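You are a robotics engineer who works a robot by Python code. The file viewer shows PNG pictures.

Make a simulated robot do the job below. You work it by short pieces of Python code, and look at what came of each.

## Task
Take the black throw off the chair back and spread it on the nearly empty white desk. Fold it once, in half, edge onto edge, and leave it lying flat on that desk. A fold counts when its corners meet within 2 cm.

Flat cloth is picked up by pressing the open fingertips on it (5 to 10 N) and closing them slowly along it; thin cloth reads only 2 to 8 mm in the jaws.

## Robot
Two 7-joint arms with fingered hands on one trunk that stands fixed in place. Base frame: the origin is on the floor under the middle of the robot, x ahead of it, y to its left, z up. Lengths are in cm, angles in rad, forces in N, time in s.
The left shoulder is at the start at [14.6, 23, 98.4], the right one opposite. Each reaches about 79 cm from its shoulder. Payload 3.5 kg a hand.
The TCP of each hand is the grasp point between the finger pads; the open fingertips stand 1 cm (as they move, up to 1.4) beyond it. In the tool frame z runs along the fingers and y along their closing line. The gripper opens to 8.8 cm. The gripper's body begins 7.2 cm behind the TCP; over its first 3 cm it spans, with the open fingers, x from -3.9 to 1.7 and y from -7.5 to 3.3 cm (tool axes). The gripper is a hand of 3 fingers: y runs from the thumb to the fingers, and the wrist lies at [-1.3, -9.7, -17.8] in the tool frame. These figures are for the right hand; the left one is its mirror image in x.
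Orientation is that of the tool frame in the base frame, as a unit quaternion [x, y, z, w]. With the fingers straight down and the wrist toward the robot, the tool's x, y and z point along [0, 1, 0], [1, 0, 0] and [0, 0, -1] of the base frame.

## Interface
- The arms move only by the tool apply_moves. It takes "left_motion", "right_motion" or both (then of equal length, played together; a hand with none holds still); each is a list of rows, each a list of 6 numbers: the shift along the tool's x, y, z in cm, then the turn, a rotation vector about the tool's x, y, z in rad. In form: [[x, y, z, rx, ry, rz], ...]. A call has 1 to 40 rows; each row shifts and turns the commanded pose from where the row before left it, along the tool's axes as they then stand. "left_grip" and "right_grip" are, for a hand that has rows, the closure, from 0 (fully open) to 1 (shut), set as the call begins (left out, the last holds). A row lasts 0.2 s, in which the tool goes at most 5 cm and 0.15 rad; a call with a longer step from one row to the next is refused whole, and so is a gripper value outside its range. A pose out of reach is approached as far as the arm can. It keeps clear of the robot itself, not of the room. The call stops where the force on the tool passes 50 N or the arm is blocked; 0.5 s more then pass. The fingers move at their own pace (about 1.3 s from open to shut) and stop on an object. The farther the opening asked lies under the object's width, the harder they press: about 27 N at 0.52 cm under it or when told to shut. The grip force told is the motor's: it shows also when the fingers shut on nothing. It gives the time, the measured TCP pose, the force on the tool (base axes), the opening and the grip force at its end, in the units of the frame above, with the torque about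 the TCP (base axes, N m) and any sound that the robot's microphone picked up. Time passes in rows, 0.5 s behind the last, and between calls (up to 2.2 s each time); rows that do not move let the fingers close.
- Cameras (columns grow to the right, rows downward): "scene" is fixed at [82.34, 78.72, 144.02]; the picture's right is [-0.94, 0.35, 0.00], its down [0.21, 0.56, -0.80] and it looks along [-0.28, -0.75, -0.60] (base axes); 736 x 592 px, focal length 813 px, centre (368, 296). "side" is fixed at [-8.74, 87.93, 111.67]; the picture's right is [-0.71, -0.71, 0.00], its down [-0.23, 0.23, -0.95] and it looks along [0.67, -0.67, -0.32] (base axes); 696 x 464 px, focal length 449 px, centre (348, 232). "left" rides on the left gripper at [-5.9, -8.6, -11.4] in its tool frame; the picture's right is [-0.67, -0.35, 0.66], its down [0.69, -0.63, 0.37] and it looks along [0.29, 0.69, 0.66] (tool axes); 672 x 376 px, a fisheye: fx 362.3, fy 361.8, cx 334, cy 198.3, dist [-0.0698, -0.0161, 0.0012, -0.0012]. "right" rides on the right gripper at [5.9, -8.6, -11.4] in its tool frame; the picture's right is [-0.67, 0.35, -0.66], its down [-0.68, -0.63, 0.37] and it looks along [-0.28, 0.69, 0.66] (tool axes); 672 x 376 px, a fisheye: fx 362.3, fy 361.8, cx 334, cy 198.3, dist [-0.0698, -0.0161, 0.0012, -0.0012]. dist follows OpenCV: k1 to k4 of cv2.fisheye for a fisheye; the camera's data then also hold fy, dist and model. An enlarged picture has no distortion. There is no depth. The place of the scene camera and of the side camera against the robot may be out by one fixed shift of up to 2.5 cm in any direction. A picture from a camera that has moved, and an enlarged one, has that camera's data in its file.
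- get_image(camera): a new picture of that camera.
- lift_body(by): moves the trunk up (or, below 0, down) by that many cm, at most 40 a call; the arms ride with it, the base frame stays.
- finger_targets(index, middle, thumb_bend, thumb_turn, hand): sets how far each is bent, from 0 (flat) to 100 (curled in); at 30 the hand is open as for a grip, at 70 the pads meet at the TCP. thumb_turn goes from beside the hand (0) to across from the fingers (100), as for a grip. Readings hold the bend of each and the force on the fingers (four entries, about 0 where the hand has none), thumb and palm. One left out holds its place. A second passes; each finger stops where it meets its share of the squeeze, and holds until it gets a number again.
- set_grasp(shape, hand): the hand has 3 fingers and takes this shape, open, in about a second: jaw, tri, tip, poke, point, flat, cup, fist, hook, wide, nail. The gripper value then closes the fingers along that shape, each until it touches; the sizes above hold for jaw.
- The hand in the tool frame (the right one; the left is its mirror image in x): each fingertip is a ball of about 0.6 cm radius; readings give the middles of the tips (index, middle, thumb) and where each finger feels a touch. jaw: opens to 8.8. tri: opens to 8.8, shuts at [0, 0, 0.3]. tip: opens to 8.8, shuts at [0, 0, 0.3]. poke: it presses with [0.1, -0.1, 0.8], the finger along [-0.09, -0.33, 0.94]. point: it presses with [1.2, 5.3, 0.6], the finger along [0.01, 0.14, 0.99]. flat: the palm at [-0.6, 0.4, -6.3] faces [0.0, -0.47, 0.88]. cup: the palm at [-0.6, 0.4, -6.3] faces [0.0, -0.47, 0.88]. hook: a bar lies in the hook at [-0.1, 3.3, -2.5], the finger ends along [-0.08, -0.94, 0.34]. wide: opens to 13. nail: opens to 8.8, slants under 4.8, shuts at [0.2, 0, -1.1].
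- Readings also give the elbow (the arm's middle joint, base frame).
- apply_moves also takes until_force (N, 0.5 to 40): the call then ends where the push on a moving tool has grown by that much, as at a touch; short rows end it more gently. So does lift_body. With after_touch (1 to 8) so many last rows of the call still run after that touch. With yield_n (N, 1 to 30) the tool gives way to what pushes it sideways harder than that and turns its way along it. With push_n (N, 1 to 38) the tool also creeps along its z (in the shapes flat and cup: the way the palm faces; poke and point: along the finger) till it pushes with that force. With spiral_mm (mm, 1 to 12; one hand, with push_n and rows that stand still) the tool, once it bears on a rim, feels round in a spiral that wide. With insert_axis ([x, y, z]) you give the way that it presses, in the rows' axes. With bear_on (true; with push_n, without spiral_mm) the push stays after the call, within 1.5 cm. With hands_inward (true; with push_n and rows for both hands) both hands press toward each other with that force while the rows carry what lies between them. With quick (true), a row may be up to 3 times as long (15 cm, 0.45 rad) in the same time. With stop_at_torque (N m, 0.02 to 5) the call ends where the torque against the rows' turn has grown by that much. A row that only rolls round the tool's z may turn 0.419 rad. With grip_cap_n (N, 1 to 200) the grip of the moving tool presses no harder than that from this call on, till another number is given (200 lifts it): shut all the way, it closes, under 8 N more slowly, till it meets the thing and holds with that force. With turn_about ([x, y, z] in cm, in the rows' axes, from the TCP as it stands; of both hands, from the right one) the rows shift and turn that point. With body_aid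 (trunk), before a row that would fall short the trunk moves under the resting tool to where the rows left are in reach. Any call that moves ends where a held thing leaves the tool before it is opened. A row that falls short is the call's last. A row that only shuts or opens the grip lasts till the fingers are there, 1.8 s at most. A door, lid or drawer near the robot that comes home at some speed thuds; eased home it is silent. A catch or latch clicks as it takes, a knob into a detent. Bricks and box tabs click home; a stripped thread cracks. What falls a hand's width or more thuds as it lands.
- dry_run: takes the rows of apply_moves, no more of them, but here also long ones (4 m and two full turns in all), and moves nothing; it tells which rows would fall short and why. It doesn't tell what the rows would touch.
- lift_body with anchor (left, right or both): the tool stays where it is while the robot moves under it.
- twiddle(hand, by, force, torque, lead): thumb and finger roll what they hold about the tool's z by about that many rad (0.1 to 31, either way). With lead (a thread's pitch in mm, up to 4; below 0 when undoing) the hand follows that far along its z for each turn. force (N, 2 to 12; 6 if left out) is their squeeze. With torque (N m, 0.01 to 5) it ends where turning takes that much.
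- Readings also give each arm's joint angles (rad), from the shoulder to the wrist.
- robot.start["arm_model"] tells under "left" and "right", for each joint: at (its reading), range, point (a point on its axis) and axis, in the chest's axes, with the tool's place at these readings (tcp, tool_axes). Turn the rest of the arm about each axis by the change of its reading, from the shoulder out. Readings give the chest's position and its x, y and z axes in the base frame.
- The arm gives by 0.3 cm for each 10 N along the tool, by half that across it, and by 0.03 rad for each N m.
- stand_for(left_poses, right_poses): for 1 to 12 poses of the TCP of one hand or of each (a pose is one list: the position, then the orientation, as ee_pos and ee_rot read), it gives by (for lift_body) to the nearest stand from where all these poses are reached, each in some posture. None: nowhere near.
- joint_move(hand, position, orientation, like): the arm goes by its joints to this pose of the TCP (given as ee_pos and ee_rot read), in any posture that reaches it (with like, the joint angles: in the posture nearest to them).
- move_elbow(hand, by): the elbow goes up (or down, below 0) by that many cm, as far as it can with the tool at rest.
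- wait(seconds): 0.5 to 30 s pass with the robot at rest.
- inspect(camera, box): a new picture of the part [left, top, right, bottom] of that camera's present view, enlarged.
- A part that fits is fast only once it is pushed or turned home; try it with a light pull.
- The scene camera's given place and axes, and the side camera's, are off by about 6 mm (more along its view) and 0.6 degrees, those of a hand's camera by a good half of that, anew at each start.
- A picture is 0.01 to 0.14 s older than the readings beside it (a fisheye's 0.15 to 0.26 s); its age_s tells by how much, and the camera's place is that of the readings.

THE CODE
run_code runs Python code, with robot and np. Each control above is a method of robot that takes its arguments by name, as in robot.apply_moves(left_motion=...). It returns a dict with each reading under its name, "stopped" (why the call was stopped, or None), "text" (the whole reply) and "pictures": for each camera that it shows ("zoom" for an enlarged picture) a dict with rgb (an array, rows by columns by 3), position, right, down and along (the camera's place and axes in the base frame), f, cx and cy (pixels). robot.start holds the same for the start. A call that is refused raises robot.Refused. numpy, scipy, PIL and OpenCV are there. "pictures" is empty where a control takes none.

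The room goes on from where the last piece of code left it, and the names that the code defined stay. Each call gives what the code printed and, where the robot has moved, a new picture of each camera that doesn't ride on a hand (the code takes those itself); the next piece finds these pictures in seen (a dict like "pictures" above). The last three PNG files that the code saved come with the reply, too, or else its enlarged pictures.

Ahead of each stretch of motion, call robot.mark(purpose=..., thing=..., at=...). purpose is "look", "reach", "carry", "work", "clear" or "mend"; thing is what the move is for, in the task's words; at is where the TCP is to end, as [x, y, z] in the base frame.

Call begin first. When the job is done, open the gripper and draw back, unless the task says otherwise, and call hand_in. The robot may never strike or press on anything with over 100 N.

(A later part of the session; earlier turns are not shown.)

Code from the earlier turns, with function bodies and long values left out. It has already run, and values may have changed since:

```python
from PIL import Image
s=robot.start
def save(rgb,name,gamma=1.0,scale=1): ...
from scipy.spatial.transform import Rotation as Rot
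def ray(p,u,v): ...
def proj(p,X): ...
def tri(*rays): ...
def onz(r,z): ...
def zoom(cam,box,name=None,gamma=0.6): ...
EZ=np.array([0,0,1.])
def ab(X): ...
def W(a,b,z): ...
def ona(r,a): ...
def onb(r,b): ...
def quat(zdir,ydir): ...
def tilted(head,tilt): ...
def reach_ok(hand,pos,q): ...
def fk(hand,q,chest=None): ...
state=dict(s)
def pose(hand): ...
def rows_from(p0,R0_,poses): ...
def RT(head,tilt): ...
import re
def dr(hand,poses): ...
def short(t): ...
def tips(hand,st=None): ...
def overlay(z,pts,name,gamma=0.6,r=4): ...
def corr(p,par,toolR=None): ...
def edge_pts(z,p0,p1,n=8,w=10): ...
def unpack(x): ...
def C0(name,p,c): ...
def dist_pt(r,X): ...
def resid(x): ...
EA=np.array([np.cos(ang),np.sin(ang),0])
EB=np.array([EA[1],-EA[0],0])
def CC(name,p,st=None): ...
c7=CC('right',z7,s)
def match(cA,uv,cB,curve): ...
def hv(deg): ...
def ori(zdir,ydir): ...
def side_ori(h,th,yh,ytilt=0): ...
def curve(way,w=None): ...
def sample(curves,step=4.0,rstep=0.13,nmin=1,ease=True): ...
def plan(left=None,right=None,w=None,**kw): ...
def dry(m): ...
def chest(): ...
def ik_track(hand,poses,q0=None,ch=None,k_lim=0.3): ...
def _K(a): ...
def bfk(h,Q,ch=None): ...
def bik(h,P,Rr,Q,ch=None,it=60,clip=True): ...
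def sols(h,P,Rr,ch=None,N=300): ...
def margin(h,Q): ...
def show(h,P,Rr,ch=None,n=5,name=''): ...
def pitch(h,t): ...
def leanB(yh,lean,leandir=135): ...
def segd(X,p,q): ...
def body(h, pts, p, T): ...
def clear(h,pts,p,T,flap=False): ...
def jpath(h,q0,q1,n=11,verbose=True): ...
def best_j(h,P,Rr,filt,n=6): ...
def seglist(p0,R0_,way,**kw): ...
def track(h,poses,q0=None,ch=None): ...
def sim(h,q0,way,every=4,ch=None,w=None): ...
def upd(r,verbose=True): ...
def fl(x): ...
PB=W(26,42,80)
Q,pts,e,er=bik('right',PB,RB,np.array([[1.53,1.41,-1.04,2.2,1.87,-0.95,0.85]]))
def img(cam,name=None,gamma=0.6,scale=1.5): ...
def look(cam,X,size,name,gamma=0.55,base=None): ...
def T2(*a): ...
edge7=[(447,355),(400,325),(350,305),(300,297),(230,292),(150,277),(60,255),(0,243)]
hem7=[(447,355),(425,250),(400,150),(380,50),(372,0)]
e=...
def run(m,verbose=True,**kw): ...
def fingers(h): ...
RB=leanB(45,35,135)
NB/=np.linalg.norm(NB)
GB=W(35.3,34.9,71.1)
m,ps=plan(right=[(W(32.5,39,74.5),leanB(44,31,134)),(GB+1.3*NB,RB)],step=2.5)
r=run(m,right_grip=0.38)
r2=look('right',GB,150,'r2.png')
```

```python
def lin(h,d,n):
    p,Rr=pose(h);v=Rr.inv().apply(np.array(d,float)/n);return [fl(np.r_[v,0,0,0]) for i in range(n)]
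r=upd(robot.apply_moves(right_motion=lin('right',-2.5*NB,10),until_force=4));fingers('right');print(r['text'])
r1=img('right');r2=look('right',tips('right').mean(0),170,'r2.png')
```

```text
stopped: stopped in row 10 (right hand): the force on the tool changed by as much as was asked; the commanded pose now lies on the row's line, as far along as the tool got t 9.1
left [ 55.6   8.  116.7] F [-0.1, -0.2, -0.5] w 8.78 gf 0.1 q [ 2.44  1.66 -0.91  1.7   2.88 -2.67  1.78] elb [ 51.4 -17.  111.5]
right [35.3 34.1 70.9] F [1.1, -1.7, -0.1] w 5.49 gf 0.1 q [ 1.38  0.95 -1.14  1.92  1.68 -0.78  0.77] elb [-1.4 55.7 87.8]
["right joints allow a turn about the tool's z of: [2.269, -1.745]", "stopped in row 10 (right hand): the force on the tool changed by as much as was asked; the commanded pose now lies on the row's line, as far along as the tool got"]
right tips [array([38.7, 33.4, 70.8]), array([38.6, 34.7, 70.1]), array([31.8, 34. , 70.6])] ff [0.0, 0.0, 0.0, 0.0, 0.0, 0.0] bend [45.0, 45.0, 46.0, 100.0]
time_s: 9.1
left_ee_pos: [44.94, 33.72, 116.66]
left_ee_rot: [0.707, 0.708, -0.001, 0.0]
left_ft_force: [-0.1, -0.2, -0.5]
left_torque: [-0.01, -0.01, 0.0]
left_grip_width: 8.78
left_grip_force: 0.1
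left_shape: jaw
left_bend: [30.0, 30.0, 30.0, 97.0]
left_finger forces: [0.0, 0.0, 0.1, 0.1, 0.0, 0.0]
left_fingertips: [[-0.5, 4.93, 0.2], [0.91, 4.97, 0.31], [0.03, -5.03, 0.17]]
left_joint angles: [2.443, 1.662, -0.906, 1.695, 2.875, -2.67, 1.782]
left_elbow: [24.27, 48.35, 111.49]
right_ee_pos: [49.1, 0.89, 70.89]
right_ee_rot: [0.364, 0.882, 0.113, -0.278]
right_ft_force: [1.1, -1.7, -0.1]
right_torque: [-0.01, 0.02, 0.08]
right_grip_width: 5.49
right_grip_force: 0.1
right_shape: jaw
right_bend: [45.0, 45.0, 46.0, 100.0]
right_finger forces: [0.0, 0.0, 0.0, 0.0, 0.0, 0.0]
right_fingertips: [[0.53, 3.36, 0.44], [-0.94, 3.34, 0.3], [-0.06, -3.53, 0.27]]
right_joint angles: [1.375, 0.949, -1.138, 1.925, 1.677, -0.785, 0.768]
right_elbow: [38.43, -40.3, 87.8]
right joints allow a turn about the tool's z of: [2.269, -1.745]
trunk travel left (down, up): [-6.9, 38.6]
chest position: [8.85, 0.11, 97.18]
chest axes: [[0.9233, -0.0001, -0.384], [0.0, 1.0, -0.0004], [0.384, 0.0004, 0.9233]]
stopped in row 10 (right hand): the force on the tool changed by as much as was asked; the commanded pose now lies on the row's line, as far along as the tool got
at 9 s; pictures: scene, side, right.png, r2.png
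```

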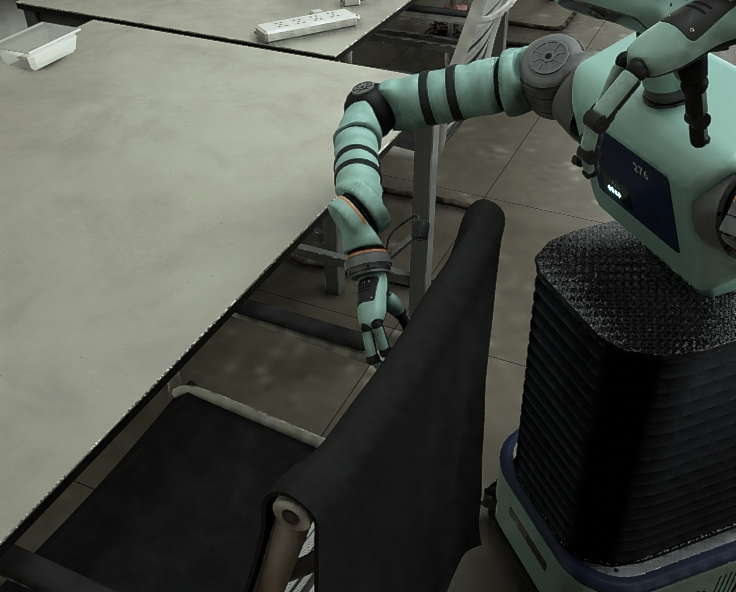

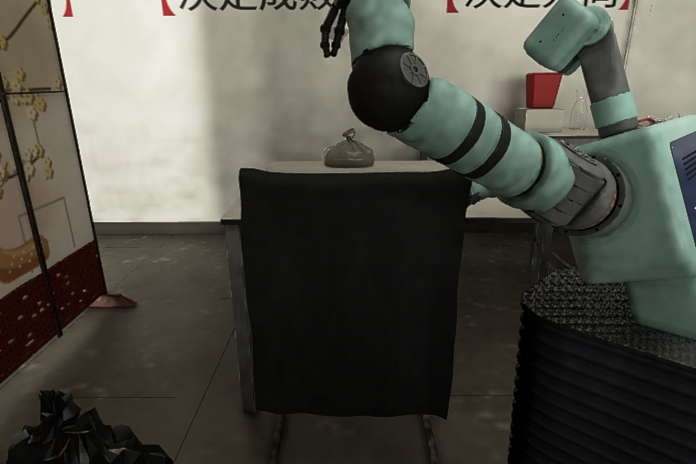

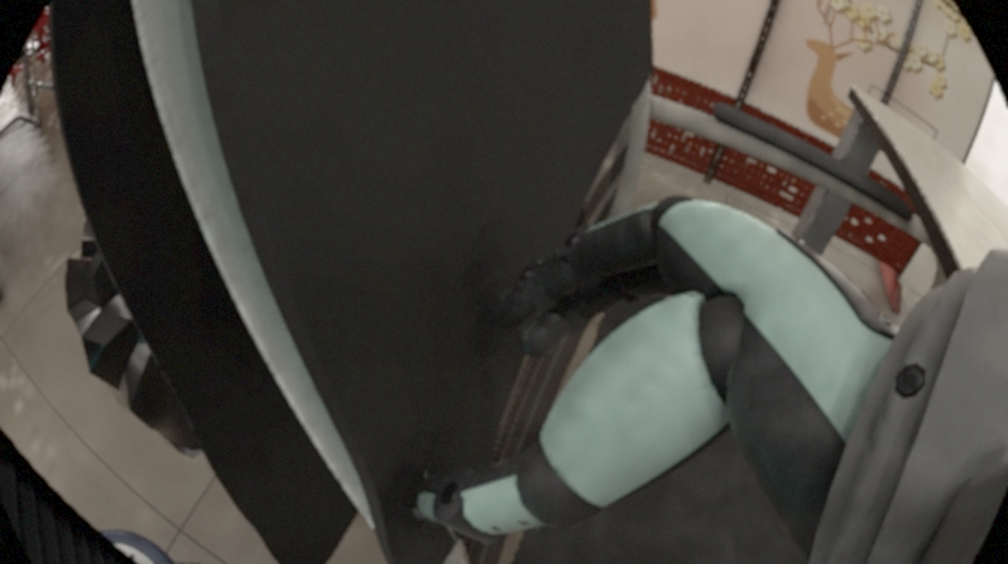

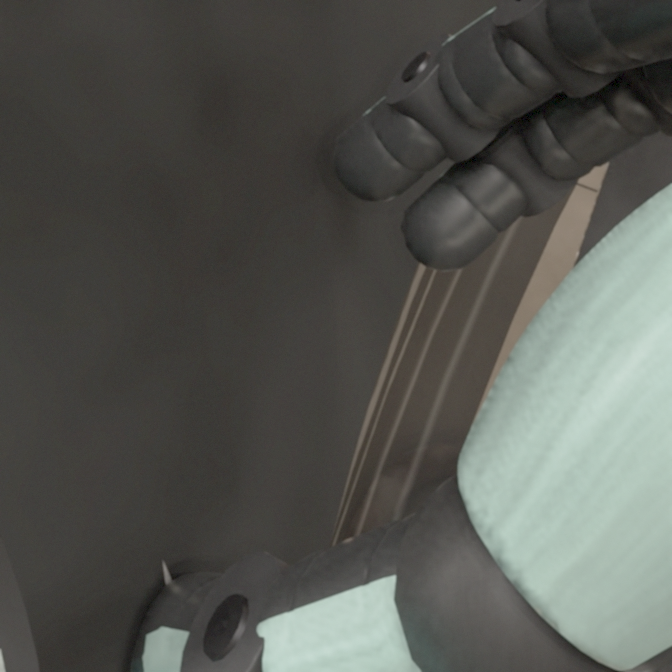

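```python
def pivot(h,C,rv,n):
    p,Rr=pose(h);out=[]
    for i in range(1,n+1):
        D=Rot.from_rotvec(np.array(rv)*i/n);out.append((C+D.apply(p-C),D*Rr))
    return rows_from(p,Rr,out)
r=upd(robot.apply_moves(right_motion=pivot('right',tips('right')[2],[0,0,0.22],9),until_force=3));fingers('right');print(r['right_torque'])
r1=img('right');r2=look('right',tips('right')[2],170,'r2.png')
```

```text
stopped: stopped in row 7 (right hand): the force on the tool changed by as much as was asked; the commanded pose now lies on the row's line, as far along as the tool got t 11.1
left [ 55.6   8.  116.6] F [0.8, -0.2, -0.6] w 8.78 gf 0.1 q [ 2.44  1.66 -0.91  1.7   2.88 -2.67  1.78] elb [ 51.4 -17.  111.5]
right [35.4 33.9 70.9] F [1.4, -1.7, 1.3] w 2.76 gf 1.9 q [ 1.38  0.91 -1.12  1.84  1.89 -0.87  0.53] elb [-0.2 55.3 87.2]
["right joints allow a turn about the tool's z of: [2.443, -1.396]", "stopped in row 7 (right hand): the force on the tool changed by as much as was asked; the commanded pose now lies on the row's line, as far along as the tool got"]
right tips [array([37.2, 33.1, 70.9]), array([37.4, 34.2, 70.1]), array([33.4, 34. , 70.8])] ff [0.0, 0.0, 0.0, 0.0, 0.1, 0.0] bend [59.0, 59.0, 57.0, 100.0]
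[0.01, -0.01, -0.05]
at 12 s; pictures: scene, side, right.png, r2.png
```

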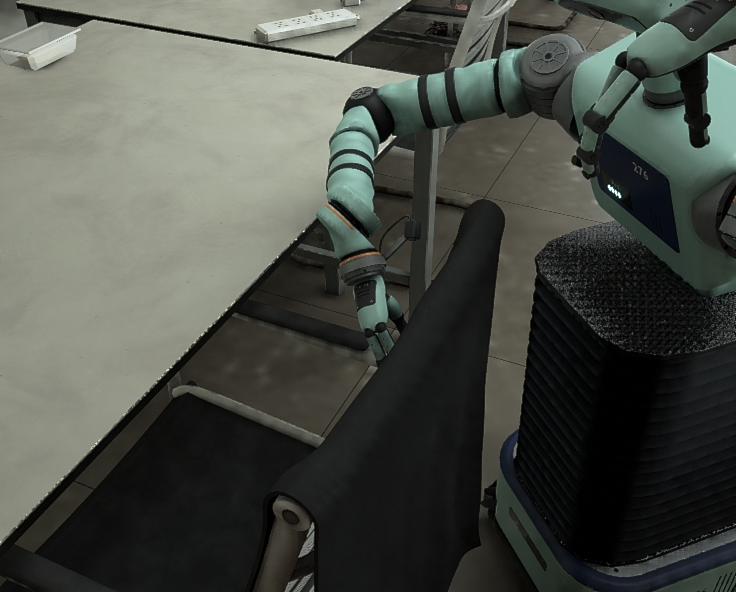

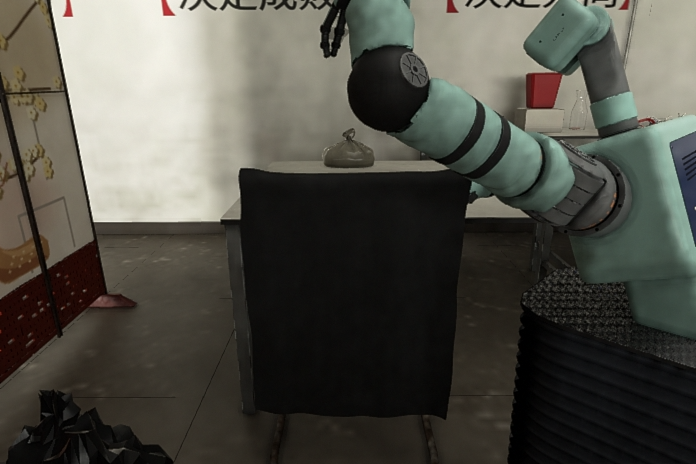

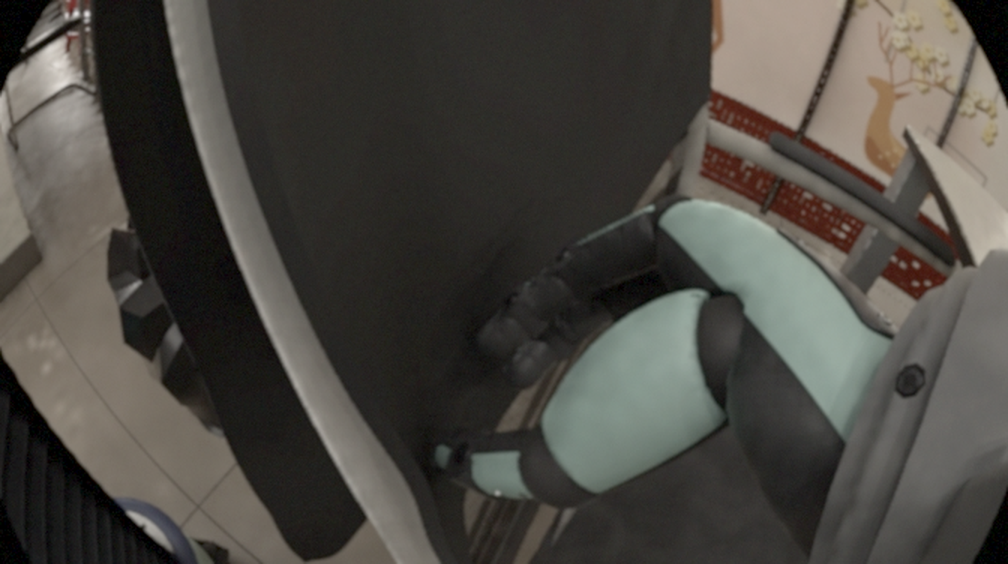

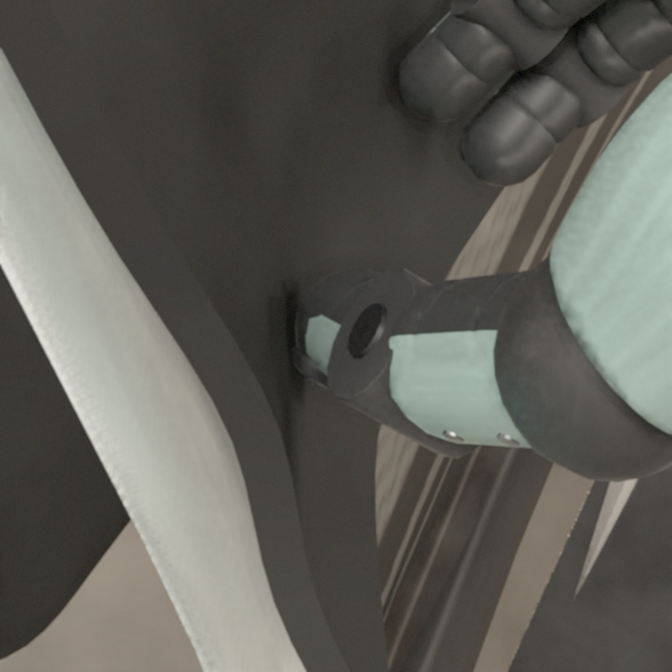

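```python
p,Rr=pose('right');ax=fl(Rr.inv().apply(-NB))
r=upd(robot.apply_moves(right_motion=[[0]*6]*6,right_grip=1.0,push_n=5,insert_axis=ax));fingers('right');print(r['right_torque'])
r1=img('right');r2=look('right',tips('right')[2],170,'r2.png')
```

```text
stopped: stopped in row 1 (right hand): the held thing left the tool; the commanded pose is now the measured one t 12.6
left [ 55.6   8.  116.7] F [-0.6, -0.2, 0.3] w 8.78 gf 0.1 q [ 2.44  1.66 -0.91  1.7   2.87 -2.67  1.78] elb [ 51.4 -17.  111.5]
right [35.4 33.7 70.9] F [1.2, -2.5, 1.2] w 0.04 gf 0.0 q [ 1.38  0.9  -1.12  1.84  1.9  -0.87  0.52] elb [ 0.1 54.9 87.2]
["right joints allow a turn about the tool's z of: [2.443, -1.396]", 'stopped in row 1 (right hand): the held thing left the tool; the commanded pose is now the measured one']
right tips [array([36. , 33. , 70.9]), array([36.2, 34.2, 70.1]), array([34.8, 33.8, 70.7])] ff [0.0, 0.0, 0.0, 0.0, 0.1, 0.1] bend [70.0, 69.0, 70.0, 100.0]
[0.01, -0.03, -0.03]
at 14 s; pictures: scene, side, right.png, r2.png
```

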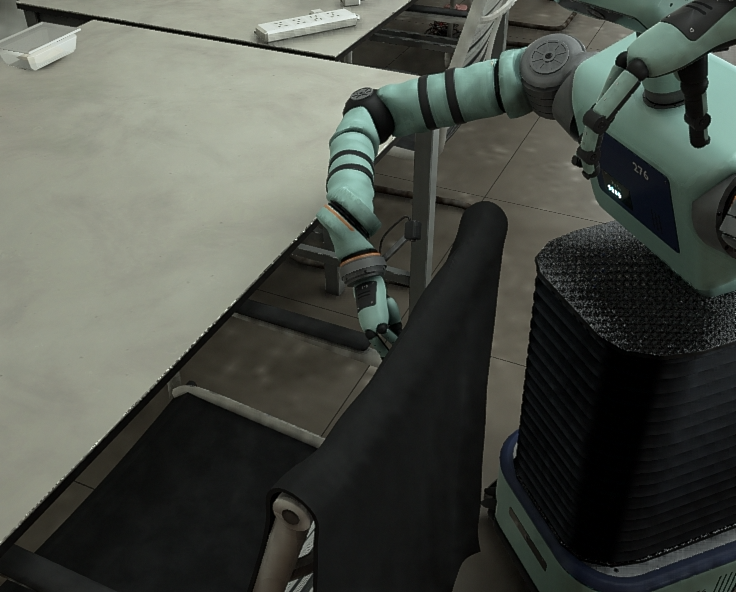

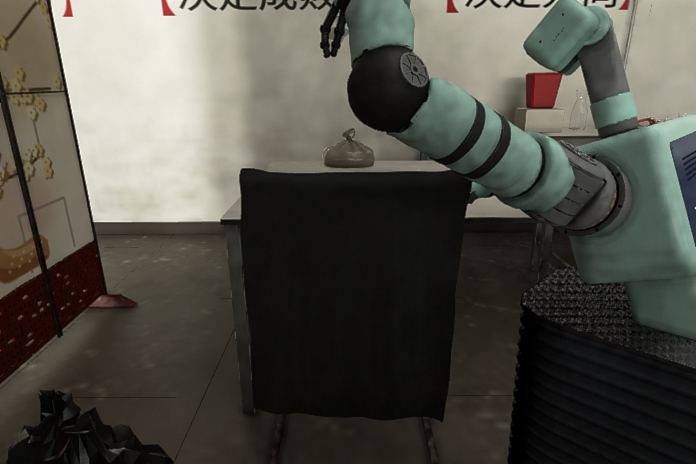

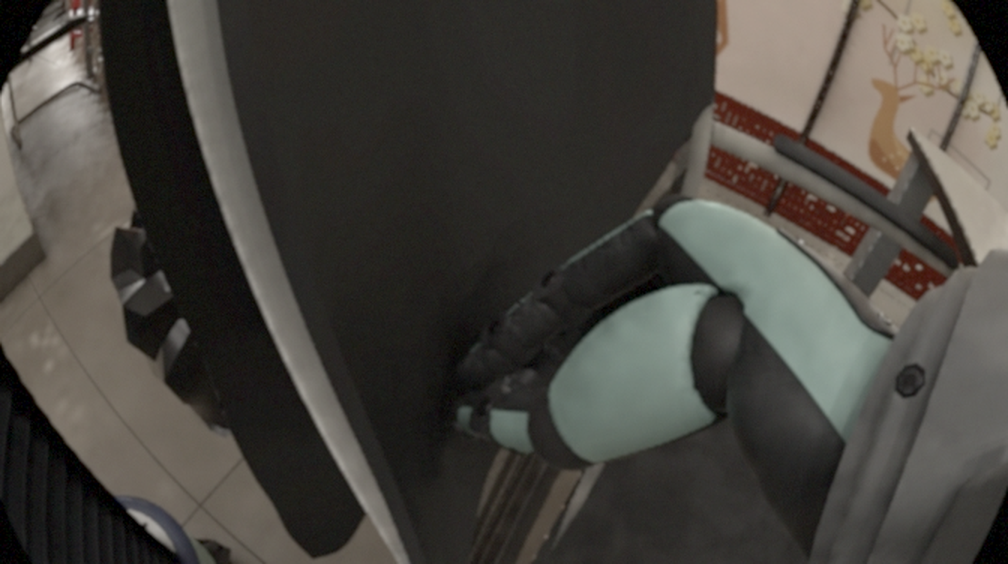

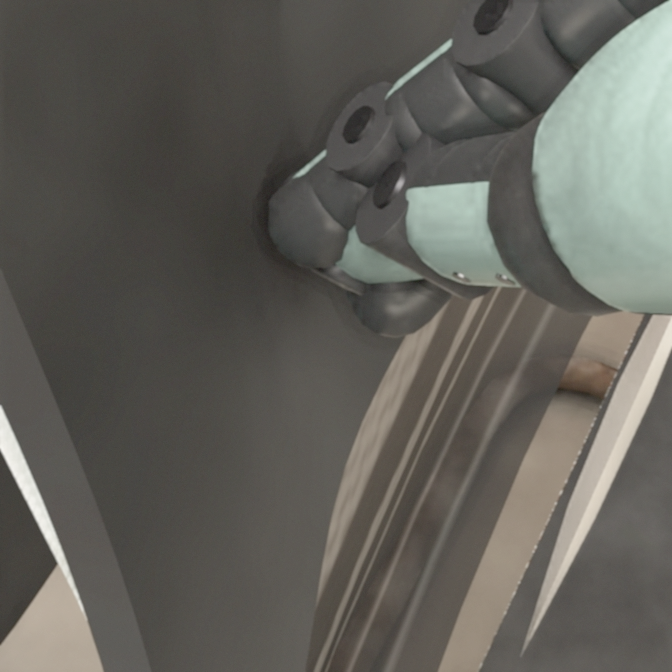

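```python
pr=robot.get_image(camera='right')['pictures']['right']
r3=CC('right',zoom('right',(170,200,370,376),'r3.png',0.55))
z3b=zoom('scene',(220,440,380,592),'z3b.png',0.5)
a_=s['pictures']['scene']['rgb'].astype(float);b_=robot.get_image(camera='scene')['pictures']['scene']['rgb'].astype(float)
d=np.clip(abs(a_-b_*a_.mean()/b_.mean()).mean(2)*5,0,255).astype(np.uint8);Image.fromarray(d).resize((1104,888)).save('diff.png')
```

```text
at 18 s; pictures: r3.png, z3b.png, diff.png
```

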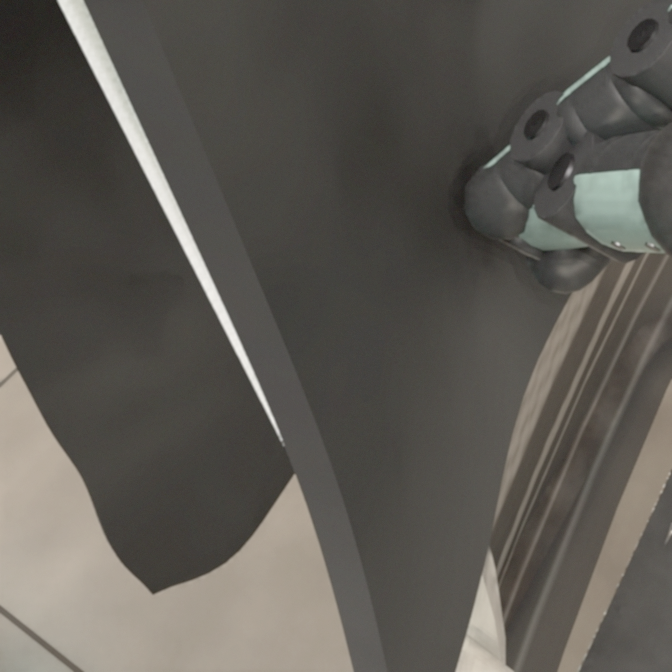

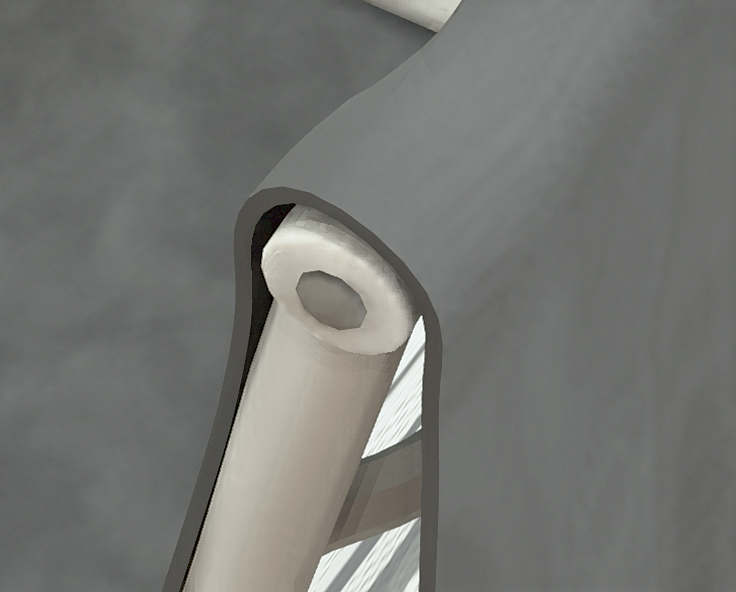

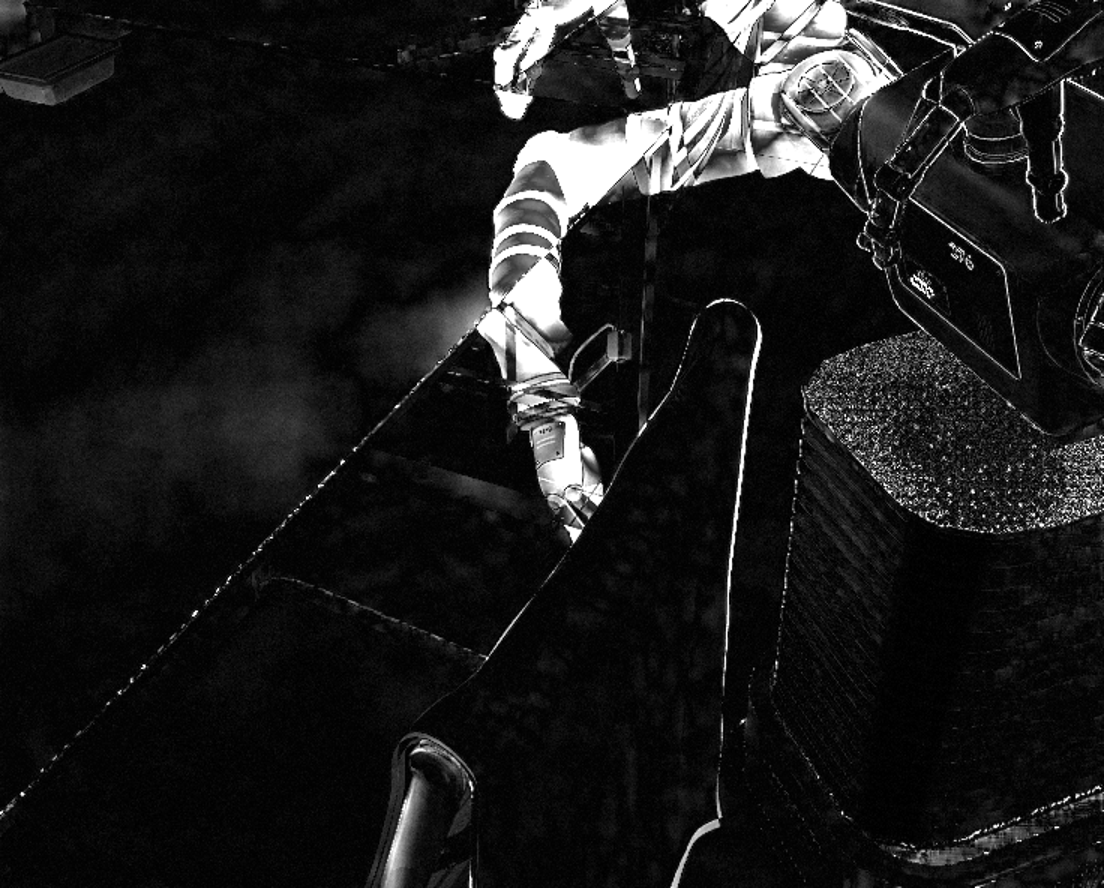

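```python
print(ab(r3['position']))
for q in [(110,0),(170,130),(240,270),(300,400),(345,520),(385,670),(285,440),(355,670),(465,650),(500,490),(555,330)]:
    print(q,[ab(onb(ray(r3,*q),b)) for b in (34,34.5,35)],[ab(onz(ray(r3,*q),z)) for z in (69,71)])
r4=CC('right',zoom('right',(230,316,310,376),'r4.png',0.55))
l1=img('left')
```

```text
[27.3 36.3 83.7]
(110, 0) [array([28.9, 34. , 81. ]), array([28.6, 34.5, 81.6]), array([28.2, 35. , 82.2])] [array([36.2, 23.8, 69. ]), array([35. , 25.5, 71. ])]
(170, 130) [array([29.1, 34. , 80.1]), array([28.7, 34.5, 80.9]), array([28.3, 35. , 81.7])] [array([34.6, 26.9, 69. ]), array([33.6, 28.2, 71. ])]
(240, 270) [array([29.3, 34. , 78.5]), array([28.9, 34.5, 79.7]), array([28.5, 35. , 80.8])] [array([33.1, 29.7, 69. ]), array([32.3, 30.6, 71. ])]
(300, 400) [array([29.7, 34. , 76.1]), array([29.2, 34.5, 77.7]), array([28.7, 35. , 79.4])] [array([32. , 31.9, 69. ]), array([31.4, 32.5, 71. ])]
(345, 520) [array([30.3, 34. , 71.9]), array([29.6, 34.5, 74.4]), array([29., 35., 77.])] [array([31. , 33.4, 69. ]), array([30.5, 33.8, 71. ])]
(385, 670) [array([31.6, 34. , 59.1]), array([30.7, 34.5, 64.4]), array([29.7, 35. , 69.7])] [array([29.9, 34.9, 69. ]), array([29.5, 35.1, 71. ])]
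(285, 440) [array([29.5, 34. , 75.7]), array([29.1, 34.5, 77.4]), array([28.6, 35. , 79.2])] [array([31.4, 32.1, 69. ]), array([30.9, 32.6, 71. ])]
(355, 670) [array([30.5, 34. , 63.7]), array([29.8, 34.5, 68. ]), array([29.1, 35. , 72.3])] [array([29.7, 34.6, 69. ]), array([29.3, 34.8, 71. ])]
(465, 650) [array([39. , 34. , 30.7]), array([36.5, 34.5, 42.1]), array([34. , 35. , 53.6])] [array([30.6, 35.7, 69. ]), array([30.1, 35.8, 71. ])]
(500, 490) [array([36.6, 34. , 57.2]), array([34.6, 34.5, 62.9]), array([32.6, 35. , 68.7])] [array([32.5, 35. , 69. ]), array([31.8, 35.2, 71. ])]
(555, 330) [array([37.1, 34. , 65. ]), array([35. , 34.5, 69.1]), array([32.9, 35. , 73.1])] [array([35.1, 34.5, 69. ]), array([34. , 34.7, 71. ])]
at 21 s; pictures: r4.png, left.png
```

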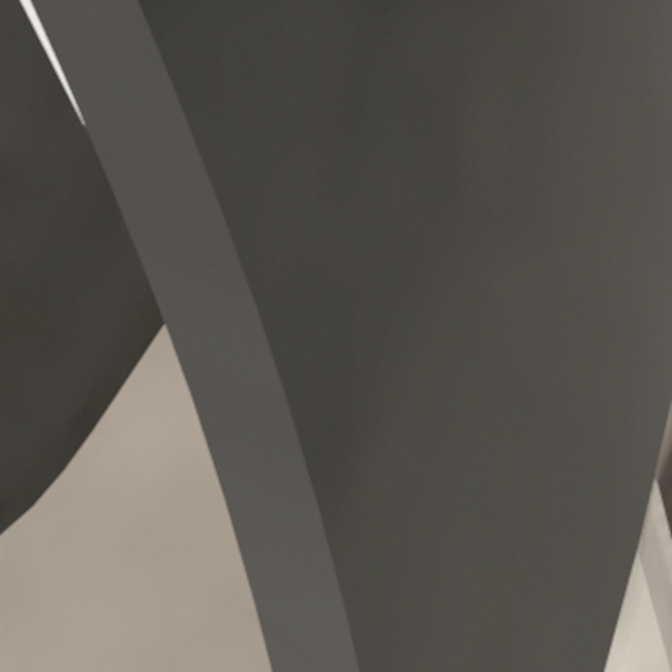

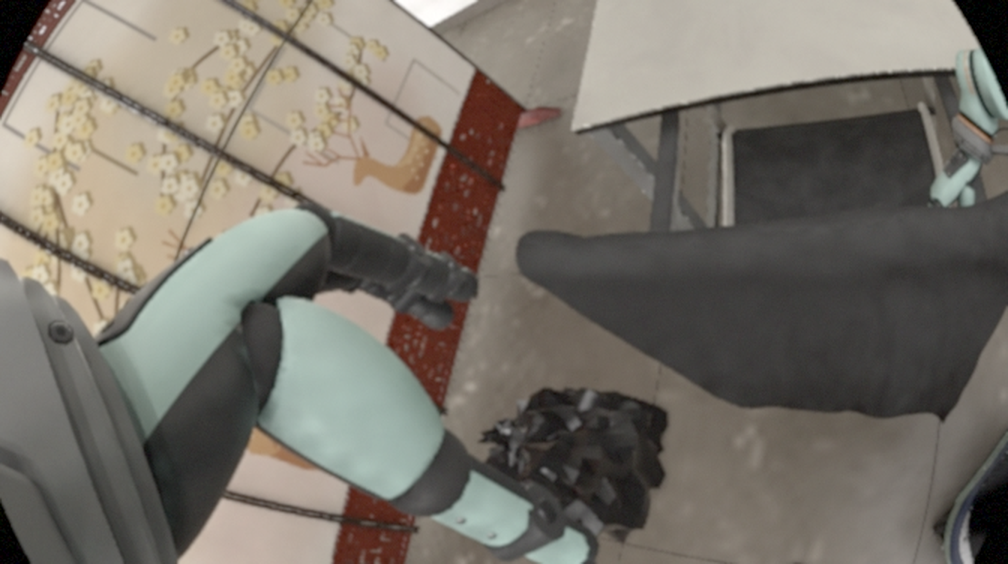

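```python
robot.mark(purpose='mend',thing='black throw',at=fl(pose('right')[0]))
r=upd(robot.finger_targets(hand='right',thumb_bend=10));fingers('right');print(state['right_fingertips'])
r1=img('right');r3=CC('right',zoom('right',(170,200,370,376),'r3.png',0.55))
```

```text
stopped: None t 22.1
left [ 55.6   8.  116.6] F [0.6, -1.0, -0.5] w 8.78 gf 0.0 q [ 2.44  1.66 -0.91  1.7   2.87 -2.67  1.78] elb [ 51.4 -17.  111.5]
right [35.4 33.8 70.9] F [-0.5, -0.5, -0.3] w 2.72 gf 0.0 q [ 1.38  0.9  -1.12  1.84  1.9  -0.87  0.52] elb [ 0.1 54.9 87.2]
right tips [array([33.7, 34.3, 71.7]), array([34.2, 34.9, 70.7]), array([29.9, 35.8, 70.5])] ff [0.0, 0.1, 0.0, 0.0, 0.1, 0.0] bend [78.0, 77.0, 20.0, 100.0]
[[0.25, -1.73, -0.77], [-0.83, -1.29, -0.39], [-1.19, -5.73, -0.32]]
at 23 s; pictures: scene, side, right.png, r3.png
```

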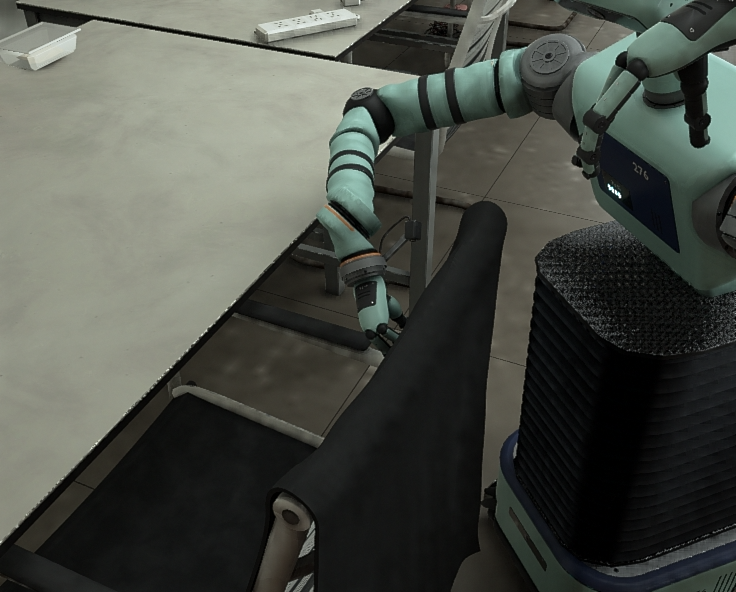

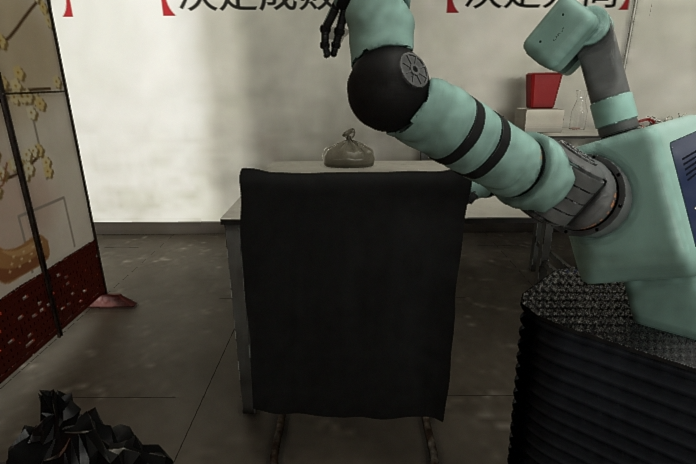

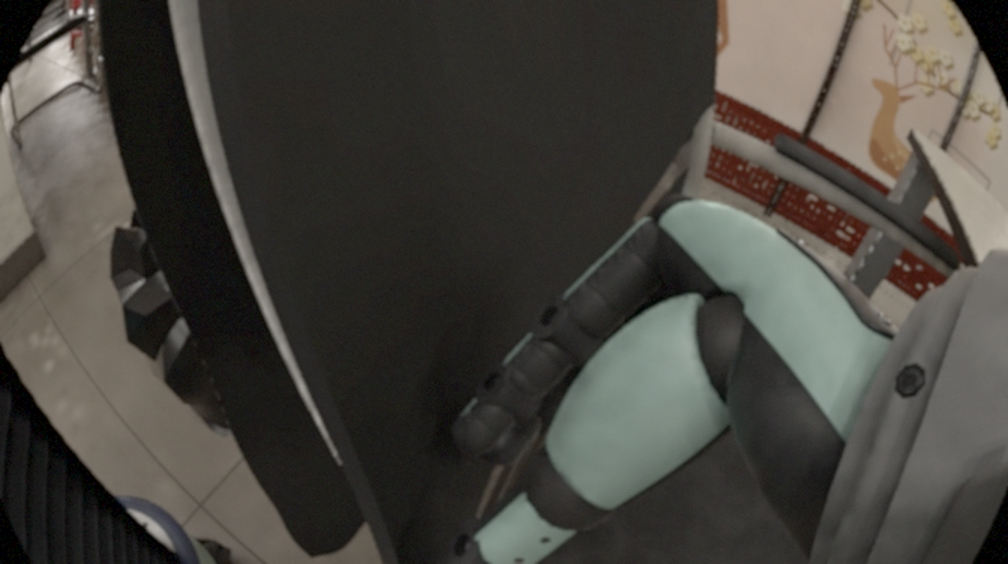

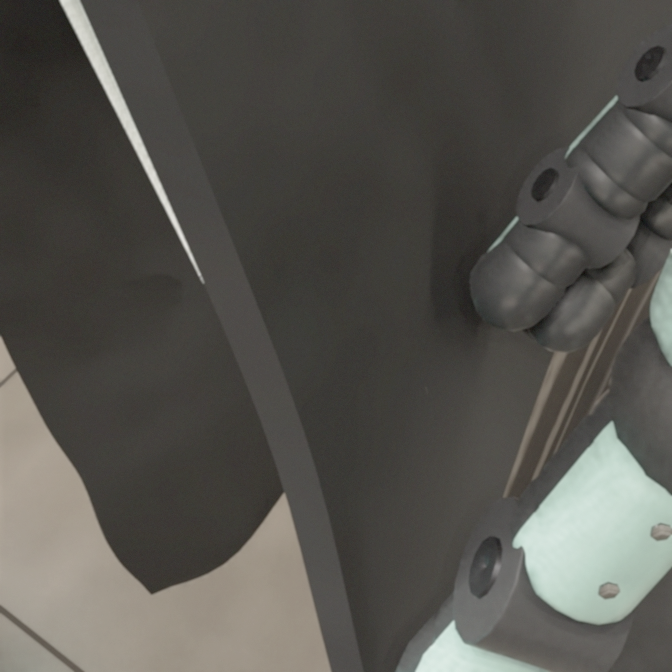

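```python
r5=CC('right',zoom('right',(160,350,400,376),'r5.png',0.55))
print(r5['f'],ab(r5['position']))
print([proj(r5,t).round(0) for t in tips('right')])
```

```text
825.5 [27.3 36.4 83.7]
[array([467., 113.]), array([505., 135.]), array([407., 424.])]
at 23 s; pictures: r5.png
```

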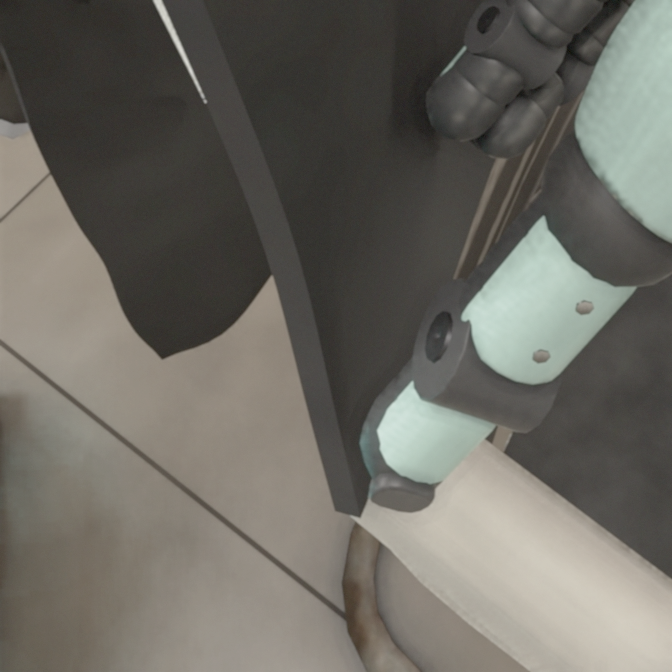

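```python
for q in [(360,516),(336,511),(330,390),(305,300),(270,190),(235,100)]:
    o,d=ray(r5,*q);print(q,[ab(o+d*t) for t in (11,13,14.5,16,17)])
for q in [(205,100),(160,0),(272,275),(165,358),(356,520),(483,440)]:
    o,d=ray(r5,*q);print(q,[ab(ona((o,d),t)) for t in (29.2,30.7,32)])
```

```text
(360, 516) [array([28.5, 35.9, 72.7]), array([28.7, 35.8, 70.8]), array([28.9, 35.8, 69.3]), array([29. , 35.7, 67.8]), array([29.2, 35.6, 66.8])]
(336, 511) [array([28.4, 35.7, 72.7]), array([28.6, 35.5, 70.8]), array([28.8, 35.4, 69.3]), array([28.9, 35.3, 67.8]), array([29. , 35.3, 66.8])]
(330, 390) [array([29.2, 35. , 72.9]), array([29.6, 34.7, 71. ]), array([29.9, 34.5, 69.5]), array([30.1, 34.3, 68.1]), array([30.3, 34.2, 67.1])]
(305, 300) [array([29.8, 34.2, 73.2]), array([30.2, 33.8, 71.3]), array([30.6, 33.5, 69.8]), array([30.9, 33.2, 68.4]), array([31.1, 33. , 67.5])]
(270, 190) [array([30.4, 33.2, 73.6]), array([31. , 32.6, 71.8]), array([31.4, 32.1, 70.5]), array([31.9, 31.7, 69.1]), array([32.2, 31.4, 68.2])]
(235, 100) [array([30.9, 32.2, 74.2]), array([31.6, 31.5, 72.4]), array([32.1, 30.9, 71.1]), array([32.6, 30.3, 69.8]), array([32.9, 30. , 69. ])]
(205, 100) [array([29.2, 33.9, 78.3]), array([30.7, 32. , 74.2]), array([32. , 30.3, 70.7])]
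(160, 0) [array([29.2, 33.7, 79.3]), array([30.7, 31.6, 76. ]), array([32. , 29.8, 73.1])]
(272, 275) [array([29.2, 34.3, 75.6]), array([30.7, 32.7, 69.4]), array([32. , 31.3, 64. ])]
(165, 358) [array([29.2, 31.6, 67.4]), array([30.7, 27.9, 54.9]), array([32. , 24.7, 44.1])]
(356, 520) [array([29.2, 35.6, 65.7]), array([30.7, 35. , 51.9]), array([32. , 34.4, 39.9])]
(483, 440) [array([29.2, 36.6, 75.1]), array([30.7, 36.8, 68.5]), array([32. , 37. , 62.8])]
at 23 s; pictures: none, as the robot has not moved
```

```python
r=upd(robot.apply_moves(right_motion=lin('right',-1.4*EB,7),until_force=2));fingers('right')
p,Rr=pose('right');ax=fl(Rr.inv().apply(-EB))
r=upd(robot.apply_moves(right_motion=lin('right',-2.4*EA,10),push_n=2.5,insert_axis=ax));fingers('right');print(state['right_fingertips'])
r5=CC('right',zoom('right',(160,350,400,376),'r5.png',0.55))
```

```text
stopped: stopped in row 5 (right hand): the force on the tool changed by as much as was asked; the commanded pose now lies on the row's line, as far along as the tool got t 24.1
left [ 55.6   8.  116.6] F [-0.1, -0.3, 0.6] w 8.78 gf 0.1 q [ 2.44  1.66 -0.91  1.7   2.87 -2.67  1.78] elb [ 51.4 -17.  111.5]
right [35.4 33.1 70.9] F [1.7, -0.1, 0.5] w 3.06 gf 0.0 q [ 1.39  0.9  -1.12  1.85  1.88 -0.87  0.54] elb [ 0.2 55.1 87.1]
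["right joints allow a turn about the tool's z of: [2.443, -1.396]", "stopped in row 5 (right hand): the force on the tool changed by as much as was asked; the commanded pose now lies on the row's line, as far along as the tool got"]
right tips [array([33.7, 33.6, 71.6]), array([34.3, 34.2, 70.8]), array([29.6, 35.4, 70.6])] ff [0.0, 0.0, 0.0, 0.0, 0.0, 0.0] bend [79.0, 77.0, 7.0, 100.0]
stopped: stopped in row 9 (right hand): the held thing left the tool; the commanded pose is now the measured one t 26.3
left [ 55.6   8.  116.6] F [0.2, 0.0, 0.0] w 8.78 gf 0.0 q [ 2.44  1.66 -0.91  1.7   2.87 -2.67  1.78] elb [ 51.4 -17.  111.5]
right [33.7 33.4 70.9] F [1.1, -2.0, 0.4] w 3.06 gf 0.1 q [ 1.36  0.95 -1.12  1.91  1.87 -0.86  0.55] elb [-1.5 55.5 87.7]
["right joints allow a turn about the tool's z of: [2.443, -1.396]", 'stopped in row 9 (right hand): the held thing left the tool; the commanded pose is now the measured one']
right tips [array([32. , 34. , 71.6]), array([32.5, 34.5, 70.7]), array([27.8, 35.7, 70.6])] ff [0.1, 0.0, 0.1, 0.0, 0.0, 0.1] bend [79.0, 77.0, 6.0, 100.0]
[[0.16, -1.78, -0.77], [-0.83, -1.29, -0.39], [-1.33, -6.12, -0.52]]
at 26 s; pictures: scene, side, r5.png
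```

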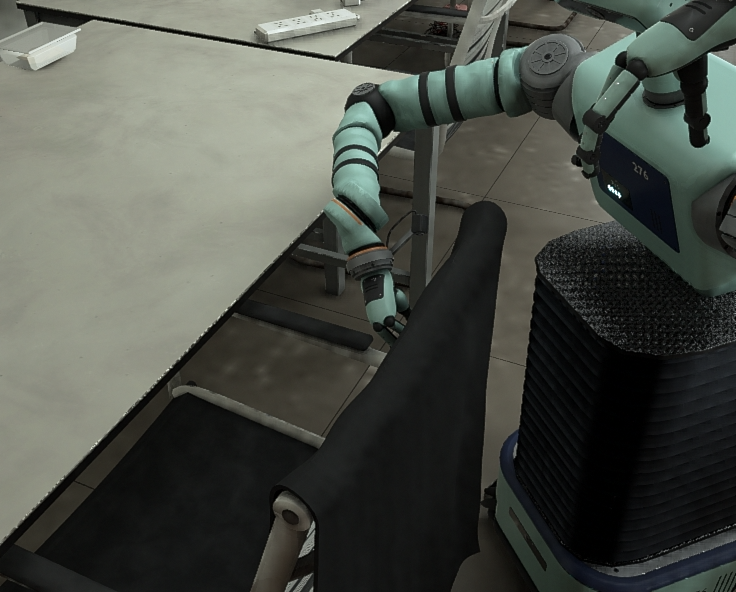

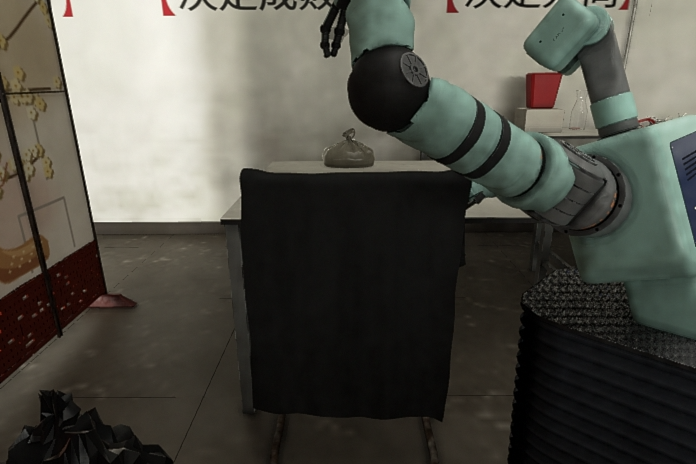

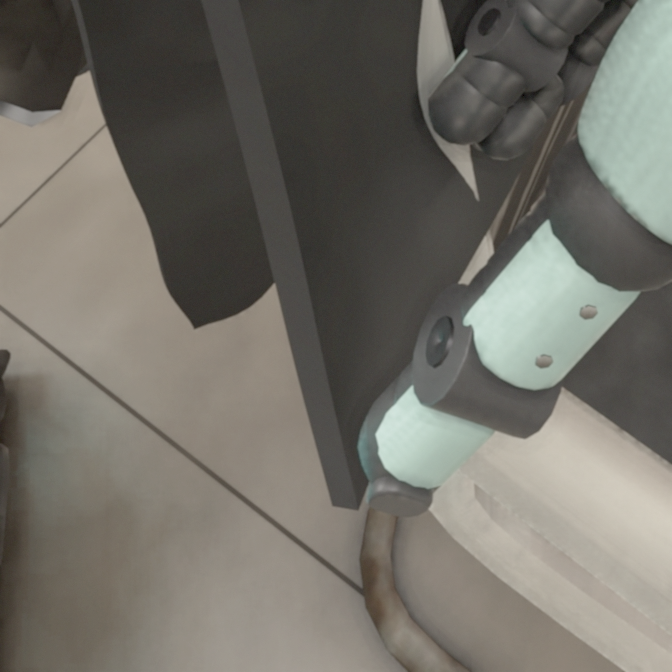

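```python
p,Rr=pose('right')
robot.mark(purpose='reach',thing='black throw',at=fl(W(30.3,34.9,70.7)))
r=upd(robot.apply_moves(right_motion=lin('right',2.8*EB+0.3*EZ,2)),False)
RB=side_ori(95,42,5);GB=W(30.3,34.9,70.7)
m,ps=plan(right=[(W(31.5,37.6,71.4),side_ori(130,36,40)),(W(28.2,37.4,71),side_ori(107,40,17)),(W(28.7,35.2,70.8),RB),(GB,RB)],step=1.5,w=[1,1.6,1,0.6]);dry(m)
tr_=track('right',ps['right']);print([round(q[3],2) for q,_,_,_ in tr_])
r=run(m,right_grip=0.3);fingers('right')
r5=CC('right',zoom('right',(160,280,400,376),'r5.png',0.55));r1=img('right')
```

```text
10 rows: ['every row is in reach']
[np.float64(1.89), np.float64(1.96), np.float64(2.03), np.float64(2.12), np.float64(2.22), np.float64(2.3), np.float64(2.36), np.float64(2.4), np.float64(2.39), np.float64(2.36)]
stopped: None t 30.0
left [ 55.6   8.  116.6] F [0.0, 0.1, 0.8] w 8.78 gf 0.0 q [ 2.44  1.66 -0.91  1.7   2.87 -2.67  1.78] elb [ 51.4 -17.  111.5]
right [30.3 34.9 70.6] F [-0.2, -0.3, 0.2] w 6.15 gf 0.1 q [ 0.89  0.98 -0.86  2.38  0.73 -1.13  1.99] elb [-10.9  52.5  80.2]
["right joints allow a turn about the tool's z of: [0.873, -5.585]"]
right tips [array([33.6, 36.8, 70.7]), array([32.8, 37.6, 69.8]), array([27.6, 32.3, 70.3])] ff [0.1, 0.1, 0.1, 0.1, 0.0, 0.0] bend [42.0, 42.0, 42.0, 99.0]
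at 30 s; pictures: scene, side, r5.png, right.png
```

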